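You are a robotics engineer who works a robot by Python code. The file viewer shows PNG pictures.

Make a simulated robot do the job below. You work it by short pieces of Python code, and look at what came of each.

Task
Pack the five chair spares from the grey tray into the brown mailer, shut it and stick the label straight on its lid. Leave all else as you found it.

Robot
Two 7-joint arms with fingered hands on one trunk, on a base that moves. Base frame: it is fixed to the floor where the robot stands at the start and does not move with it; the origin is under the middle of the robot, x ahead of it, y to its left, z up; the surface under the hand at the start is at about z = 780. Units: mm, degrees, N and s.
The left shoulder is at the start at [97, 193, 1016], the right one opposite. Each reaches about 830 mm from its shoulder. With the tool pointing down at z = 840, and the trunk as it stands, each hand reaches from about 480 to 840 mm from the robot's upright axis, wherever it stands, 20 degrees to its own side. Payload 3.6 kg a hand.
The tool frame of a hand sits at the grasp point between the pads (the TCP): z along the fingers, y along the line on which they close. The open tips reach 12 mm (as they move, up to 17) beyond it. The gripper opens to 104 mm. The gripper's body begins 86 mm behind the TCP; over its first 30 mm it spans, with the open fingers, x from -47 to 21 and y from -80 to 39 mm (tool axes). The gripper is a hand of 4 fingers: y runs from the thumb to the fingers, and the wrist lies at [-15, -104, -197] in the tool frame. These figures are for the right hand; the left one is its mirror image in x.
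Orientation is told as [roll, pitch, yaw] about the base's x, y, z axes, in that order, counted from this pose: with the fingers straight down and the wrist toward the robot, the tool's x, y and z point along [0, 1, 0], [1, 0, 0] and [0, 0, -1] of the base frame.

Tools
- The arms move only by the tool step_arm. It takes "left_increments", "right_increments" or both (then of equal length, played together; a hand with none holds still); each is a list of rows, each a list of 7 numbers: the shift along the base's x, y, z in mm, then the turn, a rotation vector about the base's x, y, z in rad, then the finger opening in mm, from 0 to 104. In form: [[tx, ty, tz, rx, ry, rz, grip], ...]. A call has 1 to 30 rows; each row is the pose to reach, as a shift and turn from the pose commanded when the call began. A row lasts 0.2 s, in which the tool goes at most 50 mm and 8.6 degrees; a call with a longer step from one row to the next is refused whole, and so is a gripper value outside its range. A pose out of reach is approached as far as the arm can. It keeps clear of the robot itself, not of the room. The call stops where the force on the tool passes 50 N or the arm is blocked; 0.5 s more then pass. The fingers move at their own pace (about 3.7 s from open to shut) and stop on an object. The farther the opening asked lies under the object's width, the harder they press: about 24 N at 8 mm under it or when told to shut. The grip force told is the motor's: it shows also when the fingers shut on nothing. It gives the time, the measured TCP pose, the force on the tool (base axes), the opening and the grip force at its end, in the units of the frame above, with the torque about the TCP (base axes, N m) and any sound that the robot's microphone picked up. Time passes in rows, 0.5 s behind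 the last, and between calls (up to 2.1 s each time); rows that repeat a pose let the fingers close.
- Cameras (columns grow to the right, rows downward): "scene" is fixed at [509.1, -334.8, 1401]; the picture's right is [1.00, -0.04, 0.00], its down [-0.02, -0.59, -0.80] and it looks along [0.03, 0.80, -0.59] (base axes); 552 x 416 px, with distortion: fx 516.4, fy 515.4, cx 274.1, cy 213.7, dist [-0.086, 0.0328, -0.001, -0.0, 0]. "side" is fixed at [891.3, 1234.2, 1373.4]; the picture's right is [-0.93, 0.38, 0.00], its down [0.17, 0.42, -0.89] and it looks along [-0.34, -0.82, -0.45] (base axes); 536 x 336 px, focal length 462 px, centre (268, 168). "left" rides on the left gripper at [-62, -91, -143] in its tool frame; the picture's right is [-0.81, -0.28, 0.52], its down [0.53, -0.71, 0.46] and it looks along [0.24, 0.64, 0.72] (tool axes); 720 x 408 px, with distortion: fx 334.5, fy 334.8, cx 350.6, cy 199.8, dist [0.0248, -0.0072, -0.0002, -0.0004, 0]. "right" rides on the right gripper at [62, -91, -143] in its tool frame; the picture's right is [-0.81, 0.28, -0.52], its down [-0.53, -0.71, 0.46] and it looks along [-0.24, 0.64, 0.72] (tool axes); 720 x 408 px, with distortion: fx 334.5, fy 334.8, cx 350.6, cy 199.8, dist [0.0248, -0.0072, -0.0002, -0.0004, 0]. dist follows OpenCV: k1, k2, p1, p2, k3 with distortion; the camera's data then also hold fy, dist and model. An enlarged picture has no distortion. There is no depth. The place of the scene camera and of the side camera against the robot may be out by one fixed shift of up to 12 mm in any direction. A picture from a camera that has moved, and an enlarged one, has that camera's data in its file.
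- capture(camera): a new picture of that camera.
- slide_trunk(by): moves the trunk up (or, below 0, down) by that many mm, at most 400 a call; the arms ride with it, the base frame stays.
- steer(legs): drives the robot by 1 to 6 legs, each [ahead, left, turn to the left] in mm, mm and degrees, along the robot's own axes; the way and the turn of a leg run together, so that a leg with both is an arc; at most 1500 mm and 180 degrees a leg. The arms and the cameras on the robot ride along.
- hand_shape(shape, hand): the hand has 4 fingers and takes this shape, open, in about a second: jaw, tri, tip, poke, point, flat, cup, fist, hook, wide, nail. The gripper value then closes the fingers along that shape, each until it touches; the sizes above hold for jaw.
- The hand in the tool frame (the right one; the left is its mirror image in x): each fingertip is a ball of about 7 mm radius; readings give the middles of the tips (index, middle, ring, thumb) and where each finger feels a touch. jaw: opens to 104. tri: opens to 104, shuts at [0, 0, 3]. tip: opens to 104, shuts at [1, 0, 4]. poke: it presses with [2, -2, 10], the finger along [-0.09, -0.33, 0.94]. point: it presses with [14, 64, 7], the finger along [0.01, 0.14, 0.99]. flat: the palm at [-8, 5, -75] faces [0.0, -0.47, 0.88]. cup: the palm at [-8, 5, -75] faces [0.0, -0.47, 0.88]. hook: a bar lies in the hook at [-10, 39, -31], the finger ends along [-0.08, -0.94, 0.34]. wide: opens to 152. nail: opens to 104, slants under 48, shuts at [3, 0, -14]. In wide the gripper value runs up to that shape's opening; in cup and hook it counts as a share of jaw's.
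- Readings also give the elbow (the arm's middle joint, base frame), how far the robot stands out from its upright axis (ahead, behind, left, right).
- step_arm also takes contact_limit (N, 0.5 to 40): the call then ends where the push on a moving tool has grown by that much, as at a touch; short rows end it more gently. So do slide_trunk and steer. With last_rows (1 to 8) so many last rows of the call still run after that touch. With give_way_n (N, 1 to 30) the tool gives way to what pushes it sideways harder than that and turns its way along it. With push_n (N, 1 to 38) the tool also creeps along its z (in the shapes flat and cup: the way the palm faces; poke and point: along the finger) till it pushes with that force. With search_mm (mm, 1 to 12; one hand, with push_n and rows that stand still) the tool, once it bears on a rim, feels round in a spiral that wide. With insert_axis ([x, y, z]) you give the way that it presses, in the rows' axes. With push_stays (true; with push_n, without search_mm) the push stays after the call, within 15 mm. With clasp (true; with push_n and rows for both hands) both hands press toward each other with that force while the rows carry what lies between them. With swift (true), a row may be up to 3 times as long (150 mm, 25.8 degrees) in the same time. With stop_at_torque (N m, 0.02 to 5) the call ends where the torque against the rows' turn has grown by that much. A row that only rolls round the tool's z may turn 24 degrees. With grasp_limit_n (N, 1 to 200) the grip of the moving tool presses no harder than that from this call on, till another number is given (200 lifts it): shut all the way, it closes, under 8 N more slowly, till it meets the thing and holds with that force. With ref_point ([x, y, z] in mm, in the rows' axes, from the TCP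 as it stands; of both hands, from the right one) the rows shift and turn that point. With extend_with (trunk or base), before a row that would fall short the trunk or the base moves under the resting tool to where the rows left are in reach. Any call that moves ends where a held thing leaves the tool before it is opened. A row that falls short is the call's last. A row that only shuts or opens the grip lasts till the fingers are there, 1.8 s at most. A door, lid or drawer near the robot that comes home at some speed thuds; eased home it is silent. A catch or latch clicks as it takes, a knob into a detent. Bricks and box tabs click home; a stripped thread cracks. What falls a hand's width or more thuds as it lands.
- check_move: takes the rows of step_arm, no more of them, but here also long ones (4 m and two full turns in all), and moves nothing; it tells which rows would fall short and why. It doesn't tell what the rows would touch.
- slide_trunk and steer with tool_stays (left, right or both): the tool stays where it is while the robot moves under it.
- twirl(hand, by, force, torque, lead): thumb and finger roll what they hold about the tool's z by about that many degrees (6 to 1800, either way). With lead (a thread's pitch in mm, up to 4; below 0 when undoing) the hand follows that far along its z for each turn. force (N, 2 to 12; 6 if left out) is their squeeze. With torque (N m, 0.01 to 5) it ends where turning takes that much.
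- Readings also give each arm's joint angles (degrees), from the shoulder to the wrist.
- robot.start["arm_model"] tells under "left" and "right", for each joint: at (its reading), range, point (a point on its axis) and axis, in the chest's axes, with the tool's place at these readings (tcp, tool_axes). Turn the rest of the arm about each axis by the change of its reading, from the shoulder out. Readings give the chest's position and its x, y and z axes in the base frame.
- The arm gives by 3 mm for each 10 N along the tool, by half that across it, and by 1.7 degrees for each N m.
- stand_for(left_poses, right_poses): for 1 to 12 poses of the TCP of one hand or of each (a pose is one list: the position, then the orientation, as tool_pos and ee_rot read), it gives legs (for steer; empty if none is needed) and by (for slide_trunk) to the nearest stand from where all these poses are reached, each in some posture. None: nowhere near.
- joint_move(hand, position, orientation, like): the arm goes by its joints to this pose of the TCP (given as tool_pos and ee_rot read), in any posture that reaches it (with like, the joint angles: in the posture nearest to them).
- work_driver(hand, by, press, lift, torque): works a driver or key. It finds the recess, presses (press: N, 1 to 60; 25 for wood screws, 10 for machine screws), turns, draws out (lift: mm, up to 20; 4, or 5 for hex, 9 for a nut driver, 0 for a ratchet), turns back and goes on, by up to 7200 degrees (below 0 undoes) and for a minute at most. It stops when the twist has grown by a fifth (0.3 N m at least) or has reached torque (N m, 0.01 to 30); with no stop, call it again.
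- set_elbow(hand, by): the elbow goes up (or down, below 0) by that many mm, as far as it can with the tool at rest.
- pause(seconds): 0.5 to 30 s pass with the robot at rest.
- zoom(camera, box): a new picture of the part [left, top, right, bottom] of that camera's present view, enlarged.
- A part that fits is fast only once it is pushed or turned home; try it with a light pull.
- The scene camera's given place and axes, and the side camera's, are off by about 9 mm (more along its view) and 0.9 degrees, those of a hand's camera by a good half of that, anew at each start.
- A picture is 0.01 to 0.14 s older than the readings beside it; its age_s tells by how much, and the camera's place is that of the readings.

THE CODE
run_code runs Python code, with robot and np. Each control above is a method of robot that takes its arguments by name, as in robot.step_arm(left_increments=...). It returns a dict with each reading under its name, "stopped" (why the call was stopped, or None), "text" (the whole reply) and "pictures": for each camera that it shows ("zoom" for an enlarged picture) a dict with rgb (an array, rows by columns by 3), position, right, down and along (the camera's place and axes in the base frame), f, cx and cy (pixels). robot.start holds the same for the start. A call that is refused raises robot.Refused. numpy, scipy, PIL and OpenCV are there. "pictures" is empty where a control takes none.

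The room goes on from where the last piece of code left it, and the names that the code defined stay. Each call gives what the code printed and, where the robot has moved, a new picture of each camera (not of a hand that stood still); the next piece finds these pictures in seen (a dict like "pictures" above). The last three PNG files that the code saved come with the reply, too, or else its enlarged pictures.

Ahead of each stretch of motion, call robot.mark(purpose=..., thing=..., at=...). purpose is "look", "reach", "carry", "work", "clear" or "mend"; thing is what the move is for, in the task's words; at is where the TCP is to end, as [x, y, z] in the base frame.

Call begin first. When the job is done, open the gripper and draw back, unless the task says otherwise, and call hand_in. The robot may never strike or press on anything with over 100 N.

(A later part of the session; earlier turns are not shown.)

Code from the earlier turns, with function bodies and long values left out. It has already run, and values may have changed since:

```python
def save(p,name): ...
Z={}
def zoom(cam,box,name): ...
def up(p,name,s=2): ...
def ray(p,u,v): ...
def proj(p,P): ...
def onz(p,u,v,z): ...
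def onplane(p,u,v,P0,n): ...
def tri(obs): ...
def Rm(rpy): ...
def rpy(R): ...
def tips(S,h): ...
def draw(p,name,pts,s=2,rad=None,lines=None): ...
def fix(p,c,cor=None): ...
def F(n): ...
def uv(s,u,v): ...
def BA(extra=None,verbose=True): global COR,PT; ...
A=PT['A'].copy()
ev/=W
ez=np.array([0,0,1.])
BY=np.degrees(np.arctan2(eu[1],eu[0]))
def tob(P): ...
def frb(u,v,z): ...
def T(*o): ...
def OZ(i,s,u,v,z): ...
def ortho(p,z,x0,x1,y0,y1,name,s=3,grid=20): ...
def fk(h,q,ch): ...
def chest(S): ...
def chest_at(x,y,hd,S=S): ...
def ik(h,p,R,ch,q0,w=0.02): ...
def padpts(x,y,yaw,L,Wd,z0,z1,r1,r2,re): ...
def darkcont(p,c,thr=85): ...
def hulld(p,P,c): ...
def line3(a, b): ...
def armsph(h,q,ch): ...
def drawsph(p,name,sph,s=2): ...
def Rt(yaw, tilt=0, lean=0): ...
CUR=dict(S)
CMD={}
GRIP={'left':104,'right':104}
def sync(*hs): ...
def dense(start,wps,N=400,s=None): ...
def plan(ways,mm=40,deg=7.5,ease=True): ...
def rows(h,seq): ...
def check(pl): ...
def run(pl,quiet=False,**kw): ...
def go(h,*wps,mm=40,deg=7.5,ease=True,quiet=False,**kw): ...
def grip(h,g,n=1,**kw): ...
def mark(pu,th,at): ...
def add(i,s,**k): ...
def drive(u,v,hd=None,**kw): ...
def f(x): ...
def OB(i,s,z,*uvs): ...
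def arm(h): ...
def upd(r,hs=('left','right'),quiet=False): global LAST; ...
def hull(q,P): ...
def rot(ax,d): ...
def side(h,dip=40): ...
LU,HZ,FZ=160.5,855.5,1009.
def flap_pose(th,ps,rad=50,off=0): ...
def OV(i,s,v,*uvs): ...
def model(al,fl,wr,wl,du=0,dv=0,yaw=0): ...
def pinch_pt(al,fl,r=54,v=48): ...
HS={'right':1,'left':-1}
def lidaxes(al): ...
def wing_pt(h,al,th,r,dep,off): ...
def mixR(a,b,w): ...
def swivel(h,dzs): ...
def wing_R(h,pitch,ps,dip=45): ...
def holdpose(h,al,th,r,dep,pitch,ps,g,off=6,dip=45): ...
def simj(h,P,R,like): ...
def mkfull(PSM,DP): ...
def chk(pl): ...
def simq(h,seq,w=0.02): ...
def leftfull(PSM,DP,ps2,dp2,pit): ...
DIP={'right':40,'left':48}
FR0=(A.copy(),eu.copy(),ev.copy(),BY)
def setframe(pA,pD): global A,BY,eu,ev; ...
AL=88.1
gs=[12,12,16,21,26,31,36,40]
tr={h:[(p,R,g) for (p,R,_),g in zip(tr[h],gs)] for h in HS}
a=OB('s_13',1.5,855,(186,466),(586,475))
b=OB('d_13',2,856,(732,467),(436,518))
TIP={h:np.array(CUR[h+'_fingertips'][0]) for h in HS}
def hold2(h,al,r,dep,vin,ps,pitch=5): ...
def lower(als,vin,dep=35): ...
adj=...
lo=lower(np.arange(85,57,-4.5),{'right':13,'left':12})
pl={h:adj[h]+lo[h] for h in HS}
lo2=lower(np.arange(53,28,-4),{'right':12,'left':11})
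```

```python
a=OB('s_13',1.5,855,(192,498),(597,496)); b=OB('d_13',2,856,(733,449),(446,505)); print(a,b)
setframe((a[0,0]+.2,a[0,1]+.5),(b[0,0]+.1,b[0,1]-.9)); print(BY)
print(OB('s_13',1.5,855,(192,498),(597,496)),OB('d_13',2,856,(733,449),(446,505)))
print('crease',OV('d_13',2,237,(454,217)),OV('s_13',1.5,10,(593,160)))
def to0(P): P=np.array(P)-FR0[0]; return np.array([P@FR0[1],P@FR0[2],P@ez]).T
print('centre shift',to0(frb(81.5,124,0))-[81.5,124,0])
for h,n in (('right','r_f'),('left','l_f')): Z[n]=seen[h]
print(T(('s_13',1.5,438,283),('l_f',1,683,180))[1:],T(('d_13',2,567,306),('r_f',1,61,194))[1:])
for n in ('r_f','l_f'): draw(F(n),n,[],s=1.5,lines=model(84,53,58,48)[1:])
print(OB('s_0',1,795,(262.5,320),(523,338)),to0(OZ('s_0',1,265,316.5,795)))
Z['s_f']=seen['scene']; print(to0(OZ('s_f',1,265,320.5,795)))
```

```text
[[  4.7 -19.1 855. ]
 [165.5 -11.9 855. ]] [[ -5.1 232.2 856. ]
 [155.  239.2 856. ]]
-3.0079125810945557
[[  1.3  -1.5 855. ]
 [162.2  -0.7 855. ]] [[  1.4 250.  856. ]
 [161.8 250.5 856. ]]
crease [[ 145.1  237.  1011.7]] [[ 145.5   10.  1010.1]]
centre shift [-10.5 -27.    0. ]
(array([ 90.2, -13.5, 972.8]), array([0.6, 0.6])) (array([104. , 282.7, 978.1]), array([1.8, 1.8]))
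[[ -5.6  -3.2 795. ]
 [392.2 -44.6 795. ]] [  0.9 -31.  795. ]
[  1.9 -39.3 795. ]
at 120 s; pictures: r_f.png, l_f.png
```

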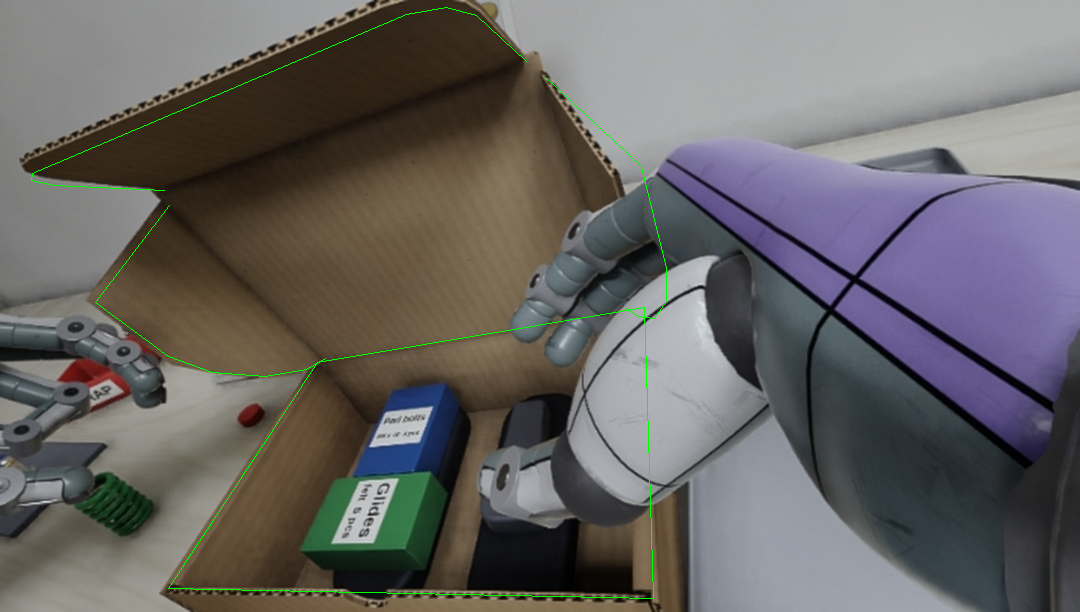

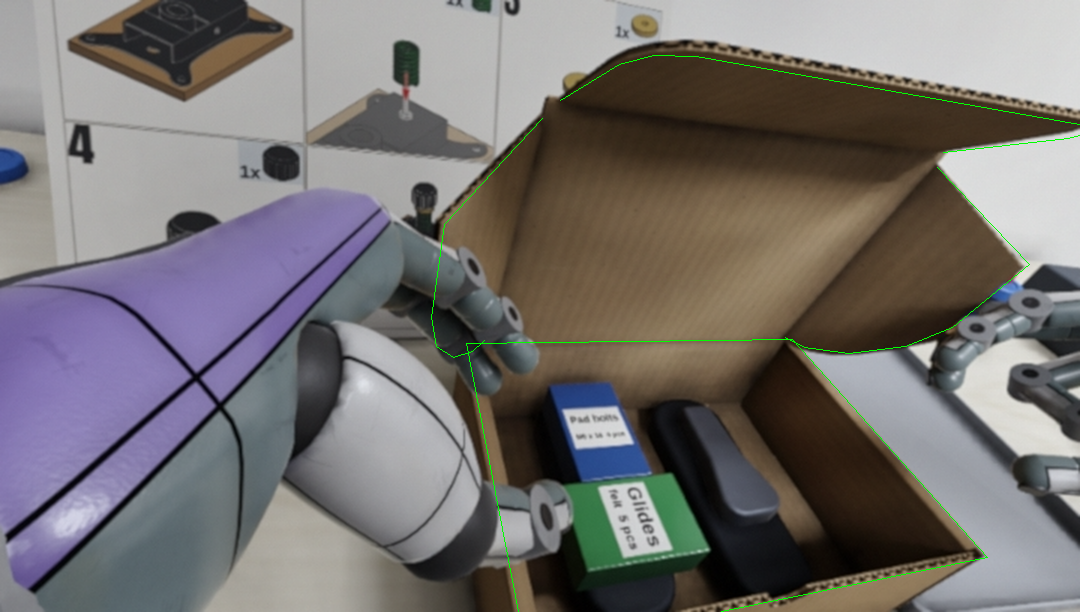

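```python
AL=84.3
def vgrip(h,al,th,rt,rf,dip,dep=45,lead=22,press=0,thf=None):
    s=HS[h]; l,n=lidaxes(al)
    Tf=wing_pt(h,al,thf or th,rt,dep,8); vin=(Tf-A)@ev
    I=frb(LU,vin+s*lead,HZ)+l*rf-n*(9-press)
    for it in range(2):
        y=(I-Tf)/np.linalg.norm(I-Tf); z=s*ev*np.cos(np.radians(dip))-ez*np.sin(np.radians(dip)); z-=y*(z@y); z/=np.linalg.norm(z); x=np.cross(y,z)
        if it==0: I=I-n*9*abs(x@n)
    R=np.c_[x,y,z]; g=np.linalg.norm(I-Tf)-15
    return (I+Tf)/2-3*z+(wing_pt(h,al,th,rt,dep,8)-Tf),R,float(g)
TH={'right':118,'left':110}; TH0={'right':60,'left':40}
def vplan(h,dip,dip2,lead=22):
    s=HS[h]; P0,R0_,g0=vgrip(h,AL,TH0[h],114,98,dip,thf=TH[h],lead=lead); Pc,Rc=CMD[h]; b=tob(Pc); b0=tob(P0)
    app=[(frb(b[0]+4,b0[1]-s*26,b[2]+12),mixR(Rc,R0_,.25),g0),(frb(b0[0]-14,b0[1]-s*30,b0[2]),mixR(Rc,R0_,.8),g0),(P0,R0_,g0)]
    fo=[vgrip(h,AL,th,114,98,dip,thf=TH[h],lead=lead) for th in np.linspace(TH0[h],TH[h],8)[1:]]
    lo=[]
    for al in np.arange(AL-4,27,-4):
        w=(AL-al)/(AL-28); lo.append(vgrip(h,al,TH[h]+(100-TH[h])*np.clip((48-al)/16,0,1),114-4*min(1,w*4),98-40*w**.8,dip+(dip2-dip)*w,lead=lead+6*w,press=1))
    return app,fo,lo
for h in HS:
    for dip,dip2 in [(25,35),(35,35),(40,45),(50,50)]:
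        app,fo,lo=vplan(h,dip,dip2); print(h,dip,dip2,chk({h:plan({h:app},mm=30)[h]+fo+lo}))
app,fo,lo=vplan('right',40,45)
for P,R,g in app+fo[-1:]+lo[::2]+lo[-1:]: print(tob(P),rpy(R),round(g),tob(P+R@[-15,-104,-197]))
print(tob(fk('right',CUR['right_joint angles'],chest(CUR))[2][1]))
```

```text
right 25 35 every row is in reach
right 35 35 every row is in reach
right 40 45 every row is in reach
right 50 50 every row is in reach
left 25 35 left hand would fall short: row 28, 29 (row 28: joint 1, 5 at its end (1 is at the shoulder); short by 6.0 mm and 2.0 degrees
left 35 35 left hand would fall short: row 27, 28 (row 27: joint 1 at its end (1 is at the shoulder); short by 5.0 mm and 2.0 degrees
left 40 45 every row is in reach
left 50 50 every row is in reach
[ 40.8 -36.  940.1] [52.9 -1.5 -4.5] 44 [ -70.3 -199.2 1044.3]
[128.6 -40.  962. ] [50.8  7.3 13. ] 44 [  88.  -220.4 1087.1]
[142.6 -10.  962. ] [50.7 10.4 19.1] 44 [ 127.7 -190.9 1092. ]
[134.2  33.5 961.1] [50.7 10.4 19.1] 44 [ 119.2 -147.4 1091.1]
[126.9  33.8 956. ] [50.3 10.4 19.5] 45 [ 113.  -146.4 1087.1]
[115.   34.2 946. ] [48.4  6.7 19.2] 47 [  91.8 -145.2 1076.8]
[104.6  34.6 935.9] [46.8  3.3 18.8] 50 [  72.2 -144.2 1065.5]
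[ 95.8  35.1 925.2] [45.4 -0.4 18.5] 53 [  53.4 -143.6 1052.2]
[ 88.7  35.5 913.8] [44.  -4.6 18.2] 57 [  35.6 -143.5 1036.2]
[ 82.9  29.2 901.1] [ 42.8 -10.1  17.8] 61 [  16.6 -151.  1015.1]
[ 79.3  22.4 888.5] [ 41.8 -15.5  17.9] 65 [   2.4 -159.4  992.7]
[ 78.3  22.3 882.3] [ 41.3 -18.1  18.1] 67 [  -3.1 -160.5  981.1]
[-378.3    0.2 1111.6]
at 120 s; pictures: scene, side
```

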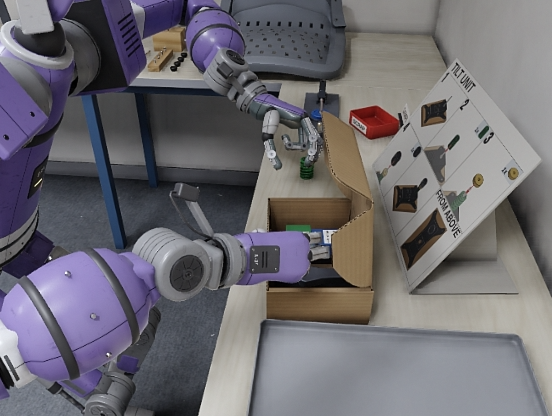

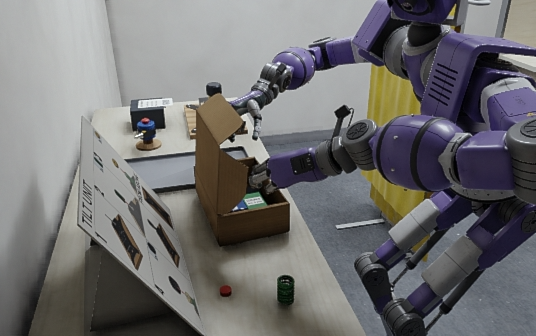

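```python
VP={'right':vplan('right',36,42),'left':vplan('left',41,46)}
ways={h:[(P-ev*HS[h]*d,R,g) for (P,R,g),d in zip(VP[h][0],(14,10,0))] for h in HS}
mark('mend','side wings of the mailer lid',VP['right'][1][-1][0])
pl=plan(ways,mm=26,deg=6); pl={h:pl[h]+VP[h][1] for h in HS}
print(chk(pl)); r=run(pl)
def look(al,fl,wr,wl,hands=True,k=slice(1,None)):
    for h in HS: print(h,tob(tips(CUR,h))[[0,1,3]].round(1).tolist())
    M=model(al,fl,wr,wl)[k]
    zoom('side',[180,90,300,260],'d_13'); draw(F('d_13'),'d_13',[],s=2,lines=M)
    zoom('scene',[250,160,400,330],'s_13'); draw(F('s_13'),'s_13',[],s=1.5,lines=M)
look(AL,51,118,110)
```

```text
every row is in reach
t 124.0 stopped: - | left_touch: [-, -, -, [-3.4, -26.8, 6.0]] / right_touch: [-, -, -, [3.6, -26.7, 4.8]]
  right box [133.9  33.1 961.7] rot [55.2, 10.5, 19.4] F [-0.4, -2.3, -0.2] w 44.2 g 0.1 q [97, 39, -50, 70, 111, -74, 16] elb [-160, -205, 1019]
  left box [133.5 221.6 961.5] rot [-49.5, 9.9, -24.7] F [0.7, 2.6, 0.1] w 46.6 g 0.1 q [-44, 129, 66, 94, 136, -34, 22] elb [-98, 582, 1152]
right [[158.4, 51.7, 961.5], [159.5, 41.9, 946.5], [104.9, 21.6, 965.8]]
left [[158.9, 202.7, 960.3], [160.6, 214.7, 947.2], [104.5, 231.7, 964.1]]
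at 124 s; pictures: scene, right, left, side, d_13.png, s_13.png
```

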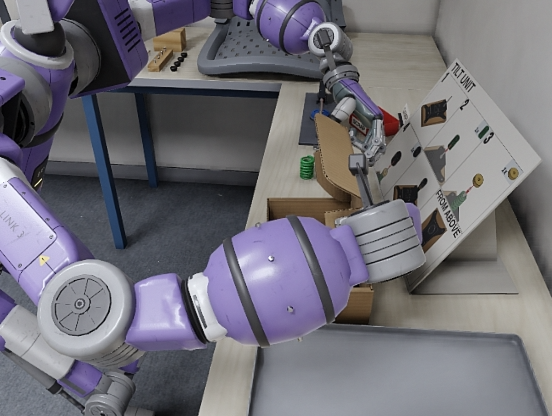

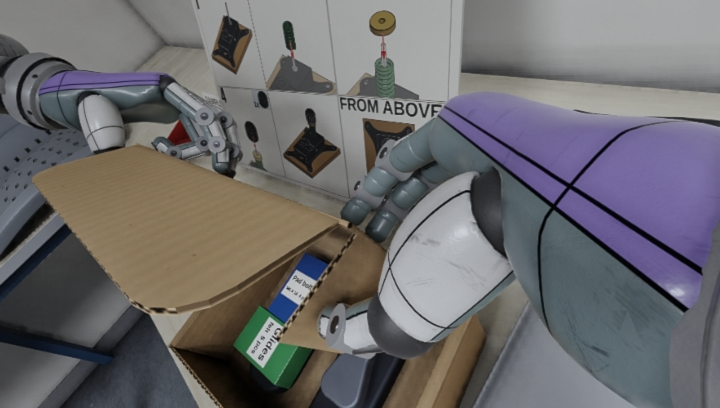

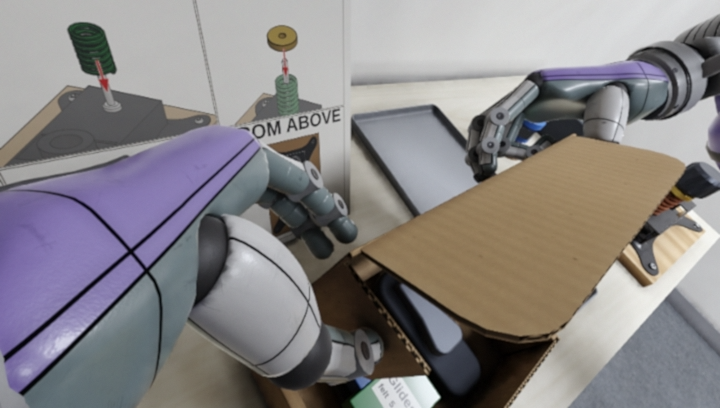

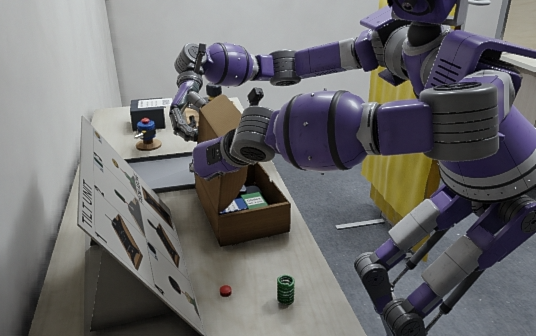

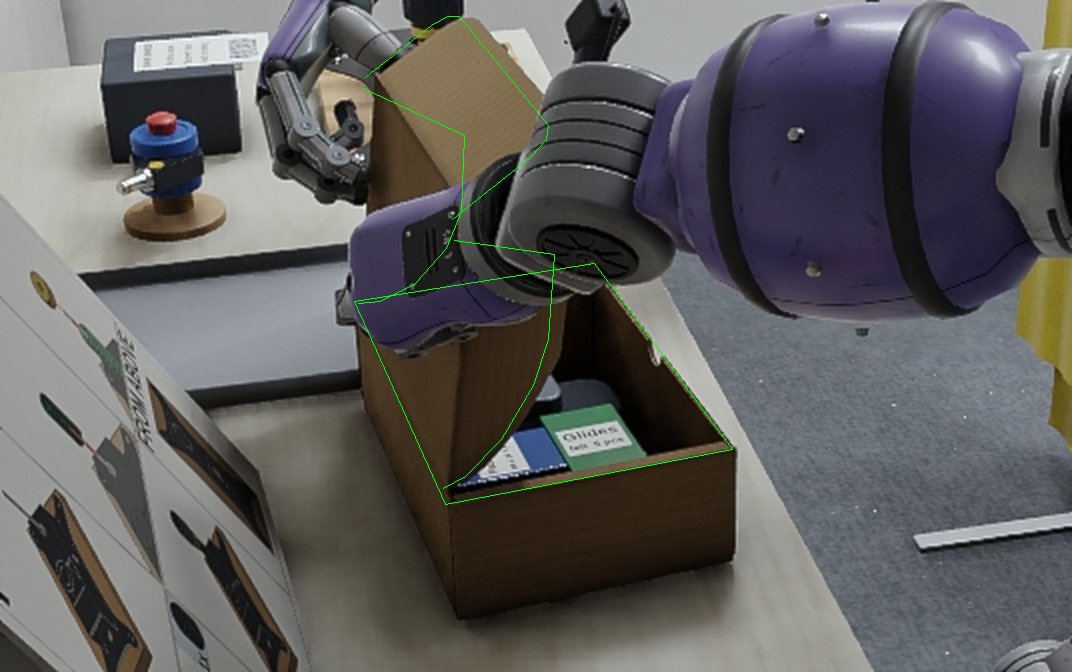

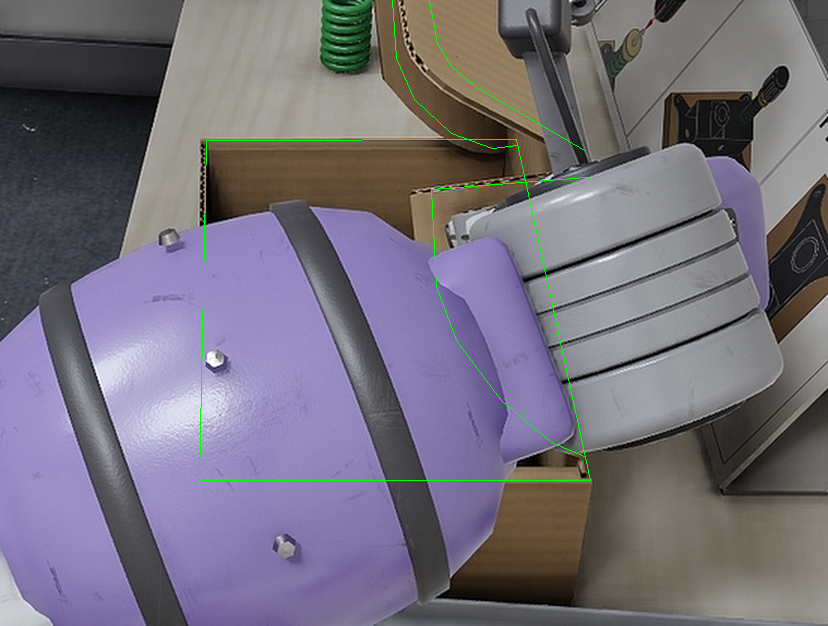

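```python
mark('work','mailer lid',VP['right'][2][-1][0])
print(chk({h:VP[h][2] for h in HS}))
r=run({h:VP[h][2][:7] for h in HS})
look(AL-28,51,118,110)
```

```text
every row is in reach
t 125.9 stopped: - | left_touch: [-, [8.8, 29.8, 6.7], -, [-4.1, -32.0, 5.7]] / right_touch: [-, [-9.9, 32.0, 8.2], -, [4.5, -32.4, 6.5]]
  right box [ 96.3  35.  927.4] rot [49.1, -0.9, 18.4] F [1.3, -1.1, 2.6] w 55.4 g 4.9 q [85, 49, -48, 90, 109, -59, 11] elb [-216, -241, 998]
  left box [ 95.7 220.7 927.3] rot [-44.1, -1.1, -24.4] F [0.2, 1.0, 1.4] w 55.1 g 0.1 q [-38, 125, 53, 110, 119, -13, 29] elb [-120, 604, 1163]
right [[125.2, 55.9, 931.1], [130.2, 46.2, 919.6], [62.2, 24.0, 925.1]]
left [[123.7, 199.5, 931.2], [130.3, 211.3, 919.0], [61.2, 231.9, 924.5]]
at 126 s; pictures: scene, right, left, side, d_13.png, s_13.png
```

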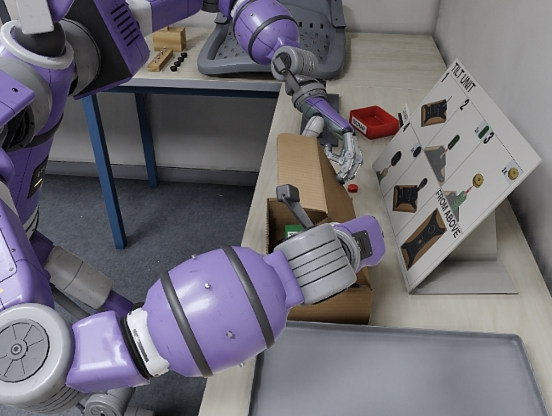

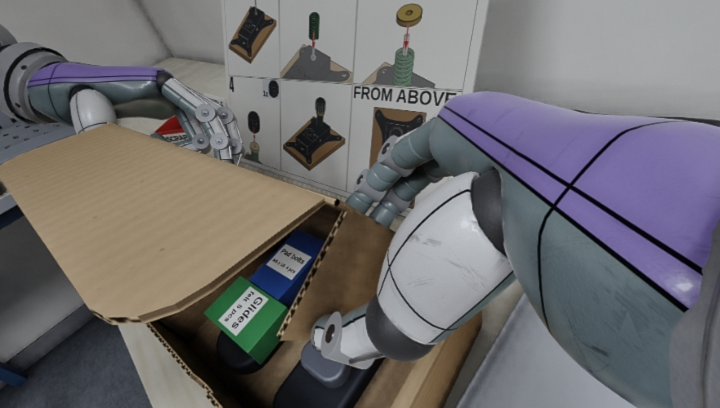

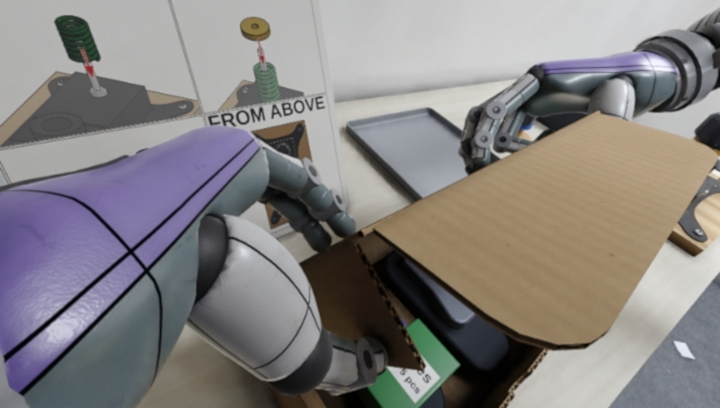

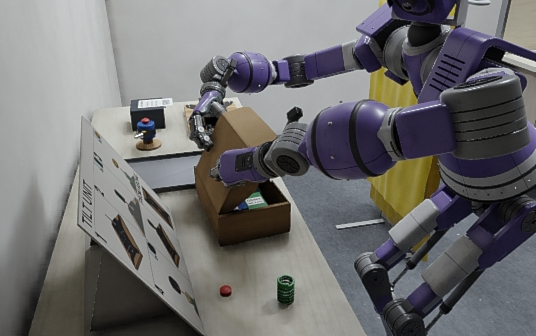

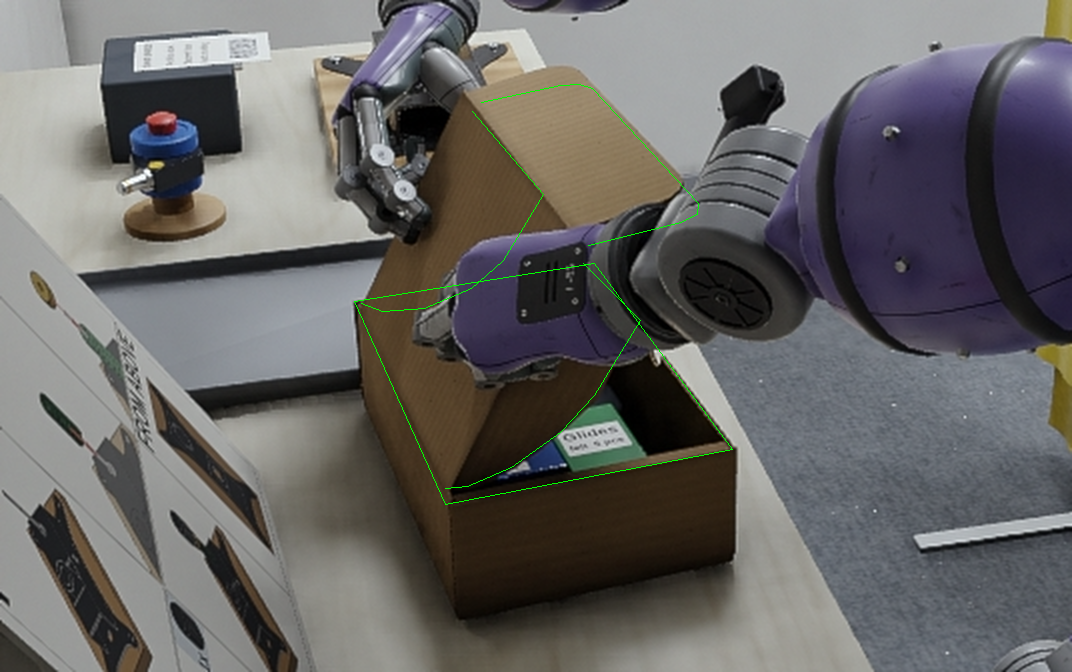

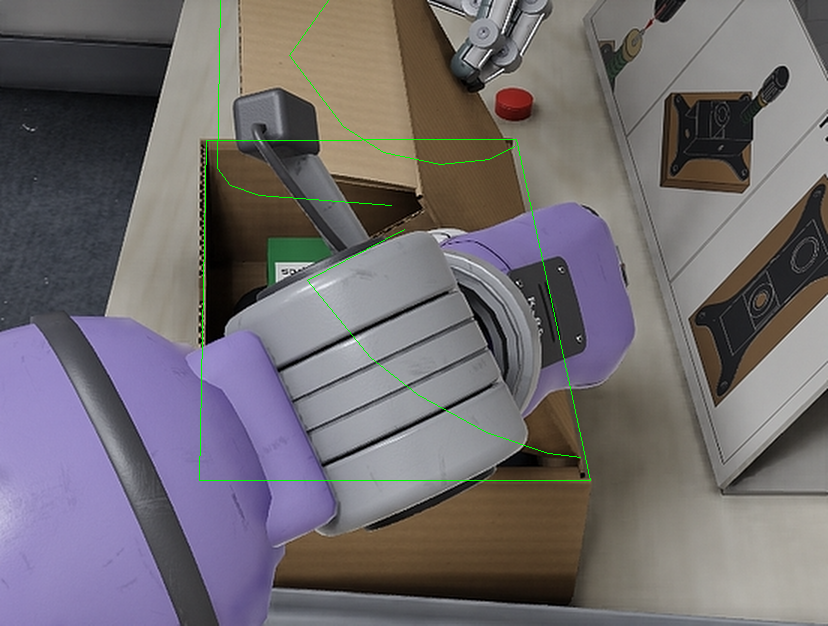

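```python
print(chk({h:VP[h][2][7:] for h in HS}))
r=run({h:VP[h][2][7:] for h in HS})
look(30,49,100,100)
```

```text
every row is in reach
t 127.8 stopped: - | left_touch: [-, [10.1, 39.2, 8.8], -, [-4.3, -40.0, 7.3]] / right_touch: [-, [-10.8, 39.5, 8.6], -, [4.7, -41.0, 7.8]]
  right box [ 79.2  21.4 884. ] rot [43.9, -18.5, 18.2] F [0.5, -1.8, 2.8] w 68.5 g 0.1 q [67, 54, -39, 98, 113, -43, -11] elb [-272, -256, 963]
  left box [ 78.4 226.4 885.1] rot [-40.1, -18.2, -24.2] F [1.2, 1.0, 2.9] w 66.7 g 0.1 q [-28, 134, 24, 119, 115, 27, 23] elb [-105, 577, 1198]
right [[108.8, 42.4, 899.9], [120.7, 34.9, 889.7], [39.6, 8.2, 868.4]]
left [[110.8, 203.3, 901.2], [119.8, 213.5, 890.7], [39.9, 238.8, 869.7]]
at 128 s; pictures: scene, right, left, side, d_13.png, s_13.png
```

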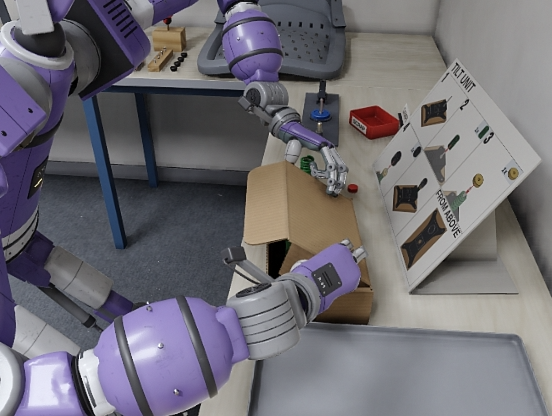

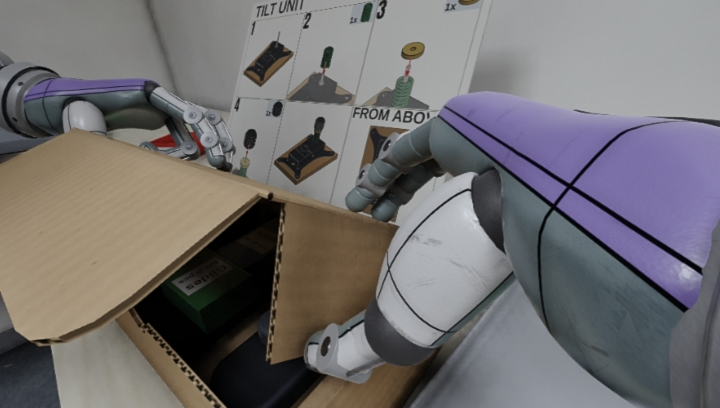

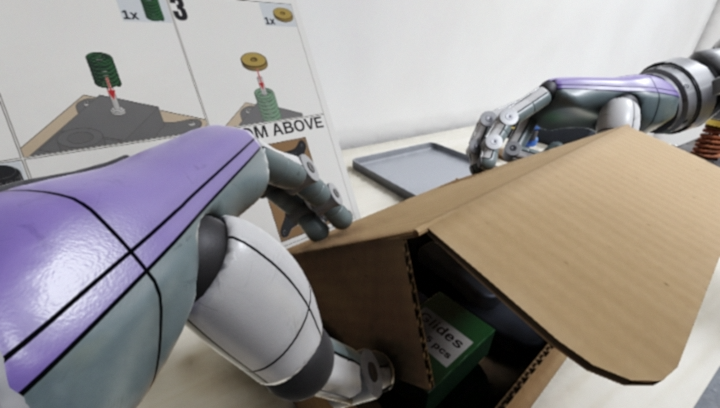

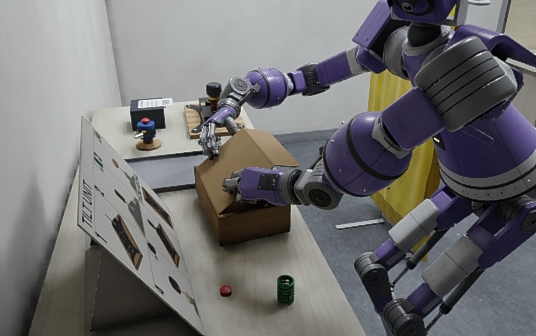

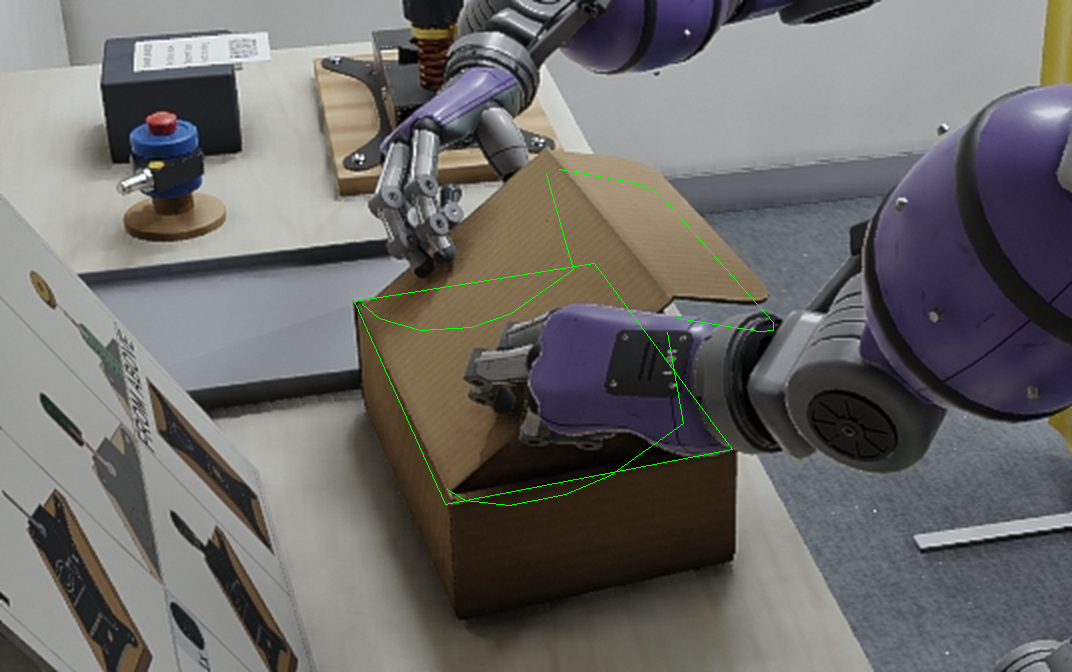

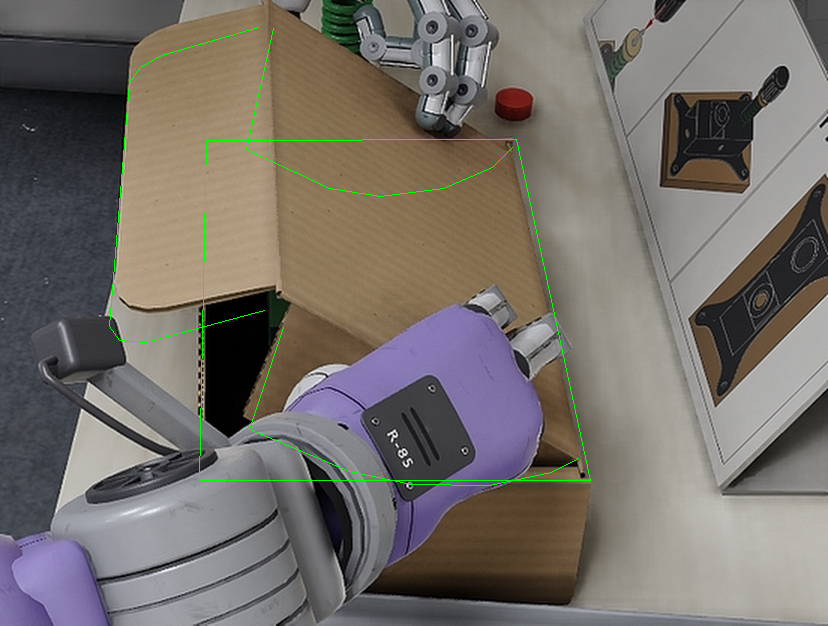

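```python
b=OB('d_13',2,856,(736,449)); a=OB('s_13',1.5,855,(591,483)); print(a,b,'crease',OV('d_13',2,237,(671,301)),OV('s_13',1.5,10,(279,294)))
setframe((1.2,0),(-0.2,248))
def tipl(h,i,g=None):
    t=np.array(CUR[h+'_fingertips'][i],float)
    if g is not None: t[1]=np.sign(t[1])*(g/2+7)
    return t
ML=tipl('left',1); PLc,RLc=CMD['left']; mid0=PLc+RLc@ML; print(tob(mid0))
def flap_pt(al,fl,r,v,off=8):
    l,n=lidaxes(al); t=np.radians(fl); return frb(LU,v,HZ)+l*(FZ-HZ)+(l*np.cos(t)+n*np.sin(t))*r+(l*np.sin(t)-n*np.cos(t))*off
def lid_pt(al,r,v,off=9):
    l,n=lidaxes(al); return frb(LU,v,HZ)+l*r-n*off
for yw,dp,pt in [(30,58,0),(30,50,0),(30,50,10),(35,50,15),(28,46,5)]:
    RLn=rot(ev,-pt)@rot(ez,-yw)@side('left',dp)
    seq=[(mid0+ev*5*s-mixR(RLc,RLn,s)@ML,mixR(RLc,RLn,s),67) for s in (.25,.5,.75,1)]+[(lid_pt(al,56,218,5)-RLn@ML,RLn,67) for al in (28,20,10,0)]
    print(yw,dp,pt,chk({'left':seq}),'thumb',tob(seq[-1][0]+RLn@tipl('left',3)),'ring',tob(seq[-1][0]+RLn@[35,20,-35]))
RP=rot(ev,-58)@side('right',55); MR=np.array([-9,19.5,4.])
seq=plan({'right':[(frb(76,-12,902),CMD['right'][1],60),(frb(-5,-45,928),mixR(CMD['right'][1],RP,.55),30),(flap_pt(33,49,52,50,26)-RP@MR,RP,25),(flap_pt(33,49,48,165,22)-RP@MR,RP,25)]},mm=30)['right']
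seq+=[(flap_pt(29,fl,44,165)-RP@MR,RP,25) for fl in (49,70,90,108)]+[(flap_pt(20,104,44,165)-RP@MR,RP,25)]
print(chk({'right':seq})); print([tob(s[0]).round().astype(int).tolist() for s in seq])
```

```text
[[161.8  -1.8 855. ]] [[ -0.1 250.5 856. ]] crease [[ 32.4 237.  945.8]] [[ 33.3  10.  945.1]]
[121.2 212.  887.7]
30 58 0 every row is in reach thumb [ 27.  255.7 865.8] ring [106.8 267.7 879.3]
30 50 0 every row is in reach thumb [ 27.4 256.4 866.6] ring [107.9 269.6 873. ]
30 50 10 every row is in reach thumb [ 27.5 256.4 853.2] ring [105.6 269.6 873.4]
35 50 15 every row is in reach thumb [ 31.9 263.  847.4] ring [108.8 269.1 874.6]
28 46 5 every row is in reach thumb [ 26.  254.1 860.2] ring [105.6 270.4 869.9]
right hand would fall short: row 11, 12 (row 11: joint 4 at its end (1 is at the shoulder); short by 21.0 mm and 0.0 degrees
[[78, 7, 890], [73, -17, 906], [50, -32, 916], [27, -40, 921], [6, -44, 925], [-11, -42, 930], [-25, -20, 933], [-35, 8, 936], [-41, 37, 937], [-43, 67, 938], [-43, 97, 938], [-42, 127, 937], [-39, 157, 936], [-38, 170, 935], [-35, 170, 910], [-30, 170, 895], [-20, 170, 883], [-7, 170, 876], [-14, 170, 853]]
at 128 s; pictures: scene, side
```

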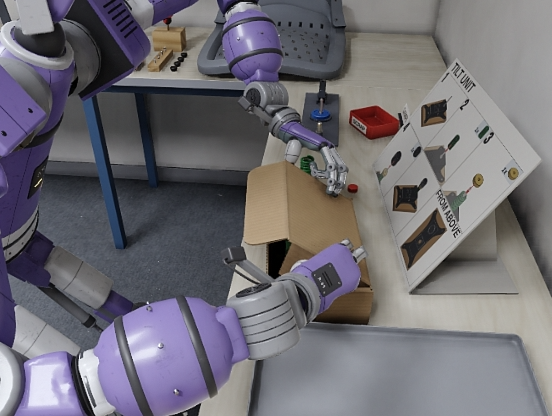

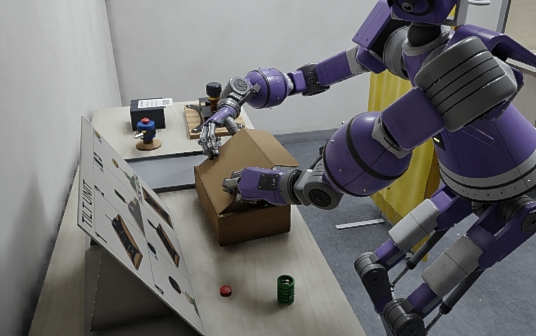

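```python
RLn=rot(ez,-33)@side('left',52)
RP=rot(ev,-56)@side('right',48); RP1=rot(ev,-42)@side('right',36)
mid1=lid_pt(31,58,218,5); print(tob(mid1))
Lseq=[(mid0+(mid1-mid0)*s-mixR(RLc,RLn,s)@ML,mixR(RLc,RLn,s),GRIP['left']) for s in (.2,.45,.72,1)]
Rseq=plan({'right':[(frb(76,-12,902),CMD['right'][1],60),(frb(0,-45,928),mixR(CMD['right'][1],RP1,.7),28),(flap_pt(33,49,52,50,26)-RP1@MR,RP1,25),(flap_pt(33,49,48,165,22)-RP@MR,RP,25)]},mm=30)['right']
pl={'left':Lseq+[Lseq[-1]]*(len(Rseq)-1),'right':[(*CMD['right'],GRIP['right'])]*3+Rseq}
c=chk(pl); print(c, chk({'right':Rseq+[(flap_pt(29,fl,44,165)-RP@MR,RP,25) for fl in (49,70,90,108)]+[(flap_pt(20,104,44,165)-RP@MR,RP,25)]}))
if c.startswith('every'):
    mark('reach','tuck flap of the mailer lid',Rseq[-1][0])
    r=run(pl); look(32,49,90,90,k=slice(1,None,3))
```

```text
[113.4 218.  889.7]
every row is in reach every row is in reach
t 131.7 stopped: - | left_touch: [-, [13.2, 40.8, 12.6], -, -]
  left box [ 75.  238.1 899.1] rot [-38.0, -0.5, -35.9] F [0.0, -0.4, 3.7] w 67.3 g 0.0 q [-19, 146, 16, 108, 51, 23, 101] elb [-97, 525, 1256]
  right box [-38.7 170.6 934.6] rot [41.9, -56.0, -2.8] F [-0.1, 0.0, -0.8] w 25.7 g 0.1 q [39, 48, -52, 142, 125, 29, -74] elb [-361, -219, 891]
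right [[-29.2, 179.3, 951.9], [-20.2, 166.8, 946.6], [-48.1, 172.3, 917.3]]
left [[103.4, 207.5, 902.1], [110.8, 219.8, 890.4], [39.4, 259.5, 896.3]]
at 132 s; pictures: scene, right, left, side, d_13.png, s_13.png
```

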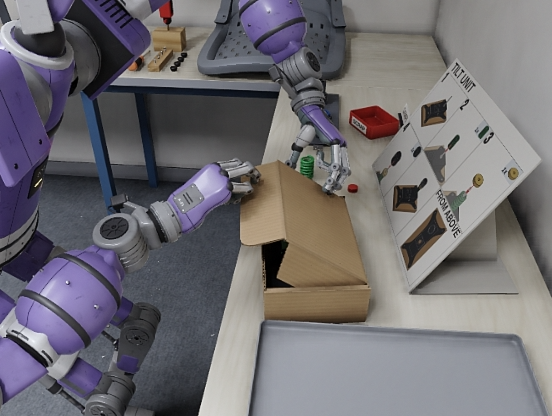

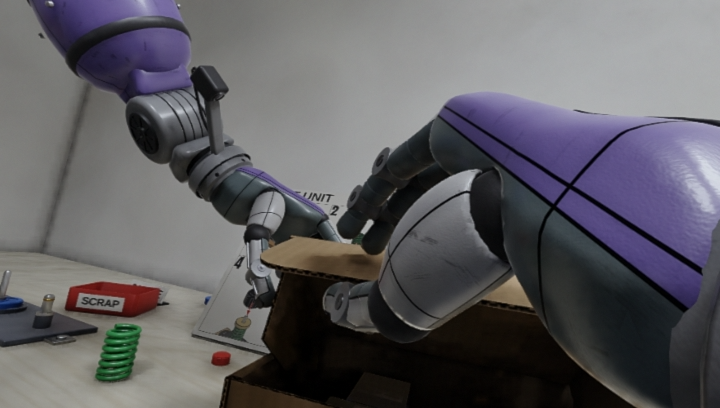

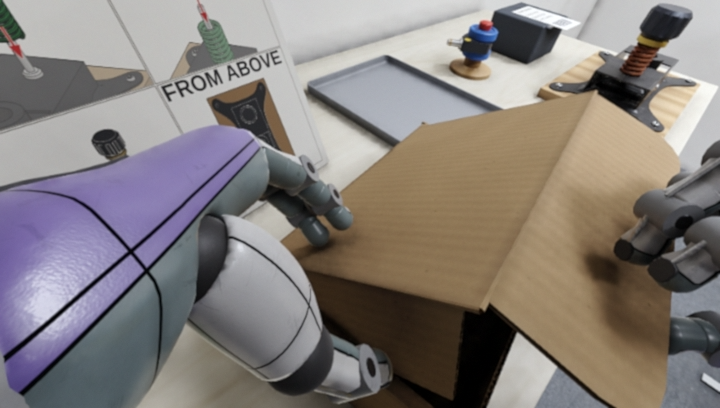

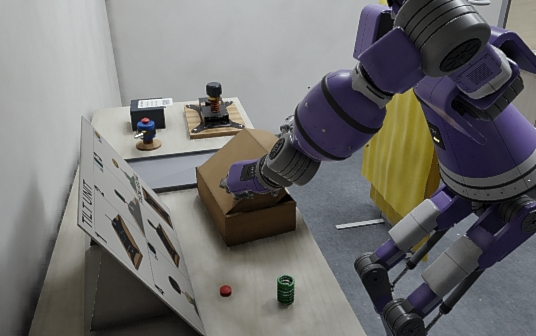

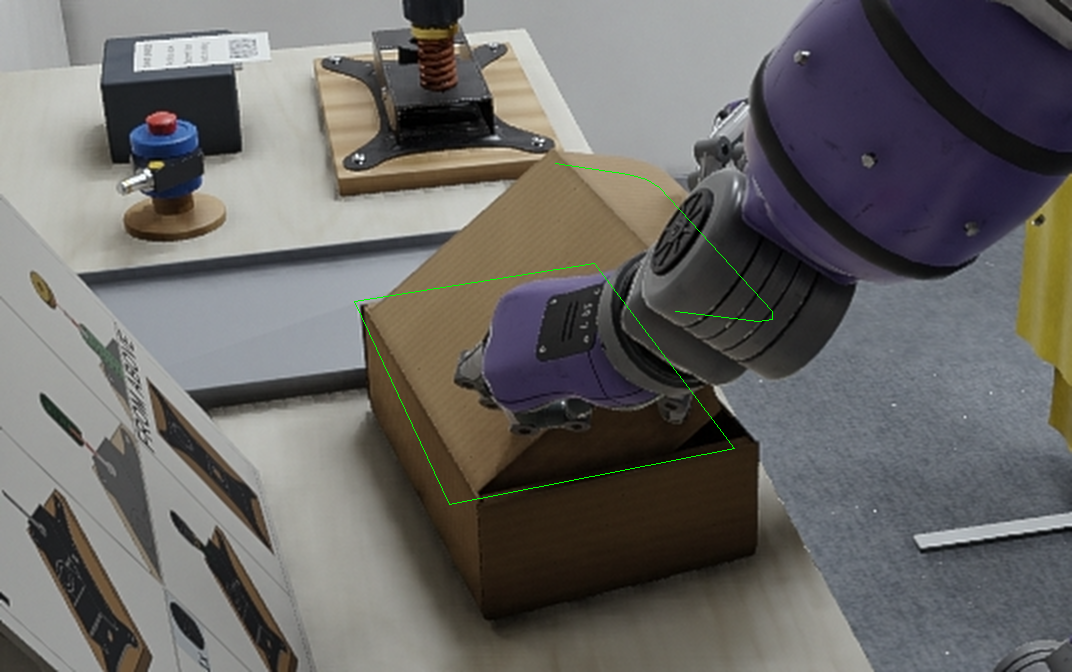

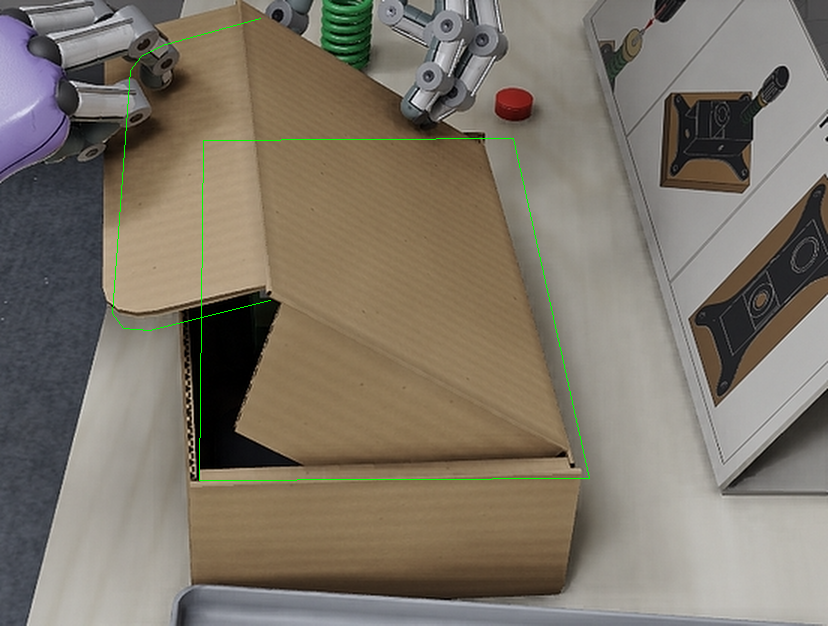

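```python
a=OB('s_13',1.5,855,(189,487),(580,473)); b=OB('d_13',2,856,(757,441),(477,503)); print(a,b)
setframe((a[0,0]+.2,a[0,1]+1.5),(b[0,0]+.1,b[0,1]-2.2)); print(BY,'centre shift',to0(frb(81.5,124,0))-[81.5,124,0],to0(frb(1.5,248,0)))
c=OV('s_13',1.5,10,(269,293)); print('crease',c, tob(tips(CUR,'left')[1]))
RP=rot(ev,-56)@side('right',48)
Rs=[(flap_pt(33,fl,r_,168,7)-RP@MR,RP,25) for fl,r_ in zip((46,56,65,74,83,92,100,108,113),(50,50,49,48,47,46,45,45,45))]
print([tob(s[0]).round().astype(int).tolist() for s in Rs],tob(CMD['right'][0]),chk({'right':Rs}))
mark('work','tuck flap of the mailer lid',Rs[-1][0])
r=run({'right':Rs}); look(33,108,90,90,k=slice(1,None,3))
Z['l_f']=robot.capture(camera='left')['pictures']['left']; draw(F('l_f'),'l_f',[],s=1.5,lines=model(33,108,90,90)[1::3])
```

```text
[[ -2.4  -3.8 855. ]
 [158.5   3.1 855. ]] [[-12.3 246.8 856. ]
 [147.9 253.4 856. ]]
-0.3567811565533276 centre shift [-20.3 -27.2   0. ] [-36.7 207.1   0. ]
crease [[ 33.9  10.  946.6]] [123.4 217.8 890.4]
[[-37, 172, 924], [-35, 172, 915], [-32, 172, 908], [-27, 172, 902], [-22, 172, 896], [-16, 172, 892], [-11, 172, 889], [-5, 172, 886], [-1, 172, 885]] [-28.1 173.1 935.9] every row is in reach
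t 133.9 stopped: - | left_touch: [-, [13.5, 42.2, 12.4], -, -] / right_touch: [-, [-13.3, 14.7, 10.7], -, -]
  right box [ -3.2 172.7 885.2] rot [41.8, -56.3, -0.4] F [-4.2, -2.7, 2.1] w 25.7 g 0.0 q [32, 41, -44, 129, 107, 14, -58] elb [-383, -171, 865]
right [[6.2, 181.4, 902.5], [12.2, 167.6, 895.3], [-12.5, 174.4, 867.9]]
left [[115.7, 205.7, 901.7], [125.5, 216.9, 890.2], [53.6, 260.1, 896.2]]
at 134 s; pictures: scene, right, side, d_13.png, s_13.png, l_f.png
```

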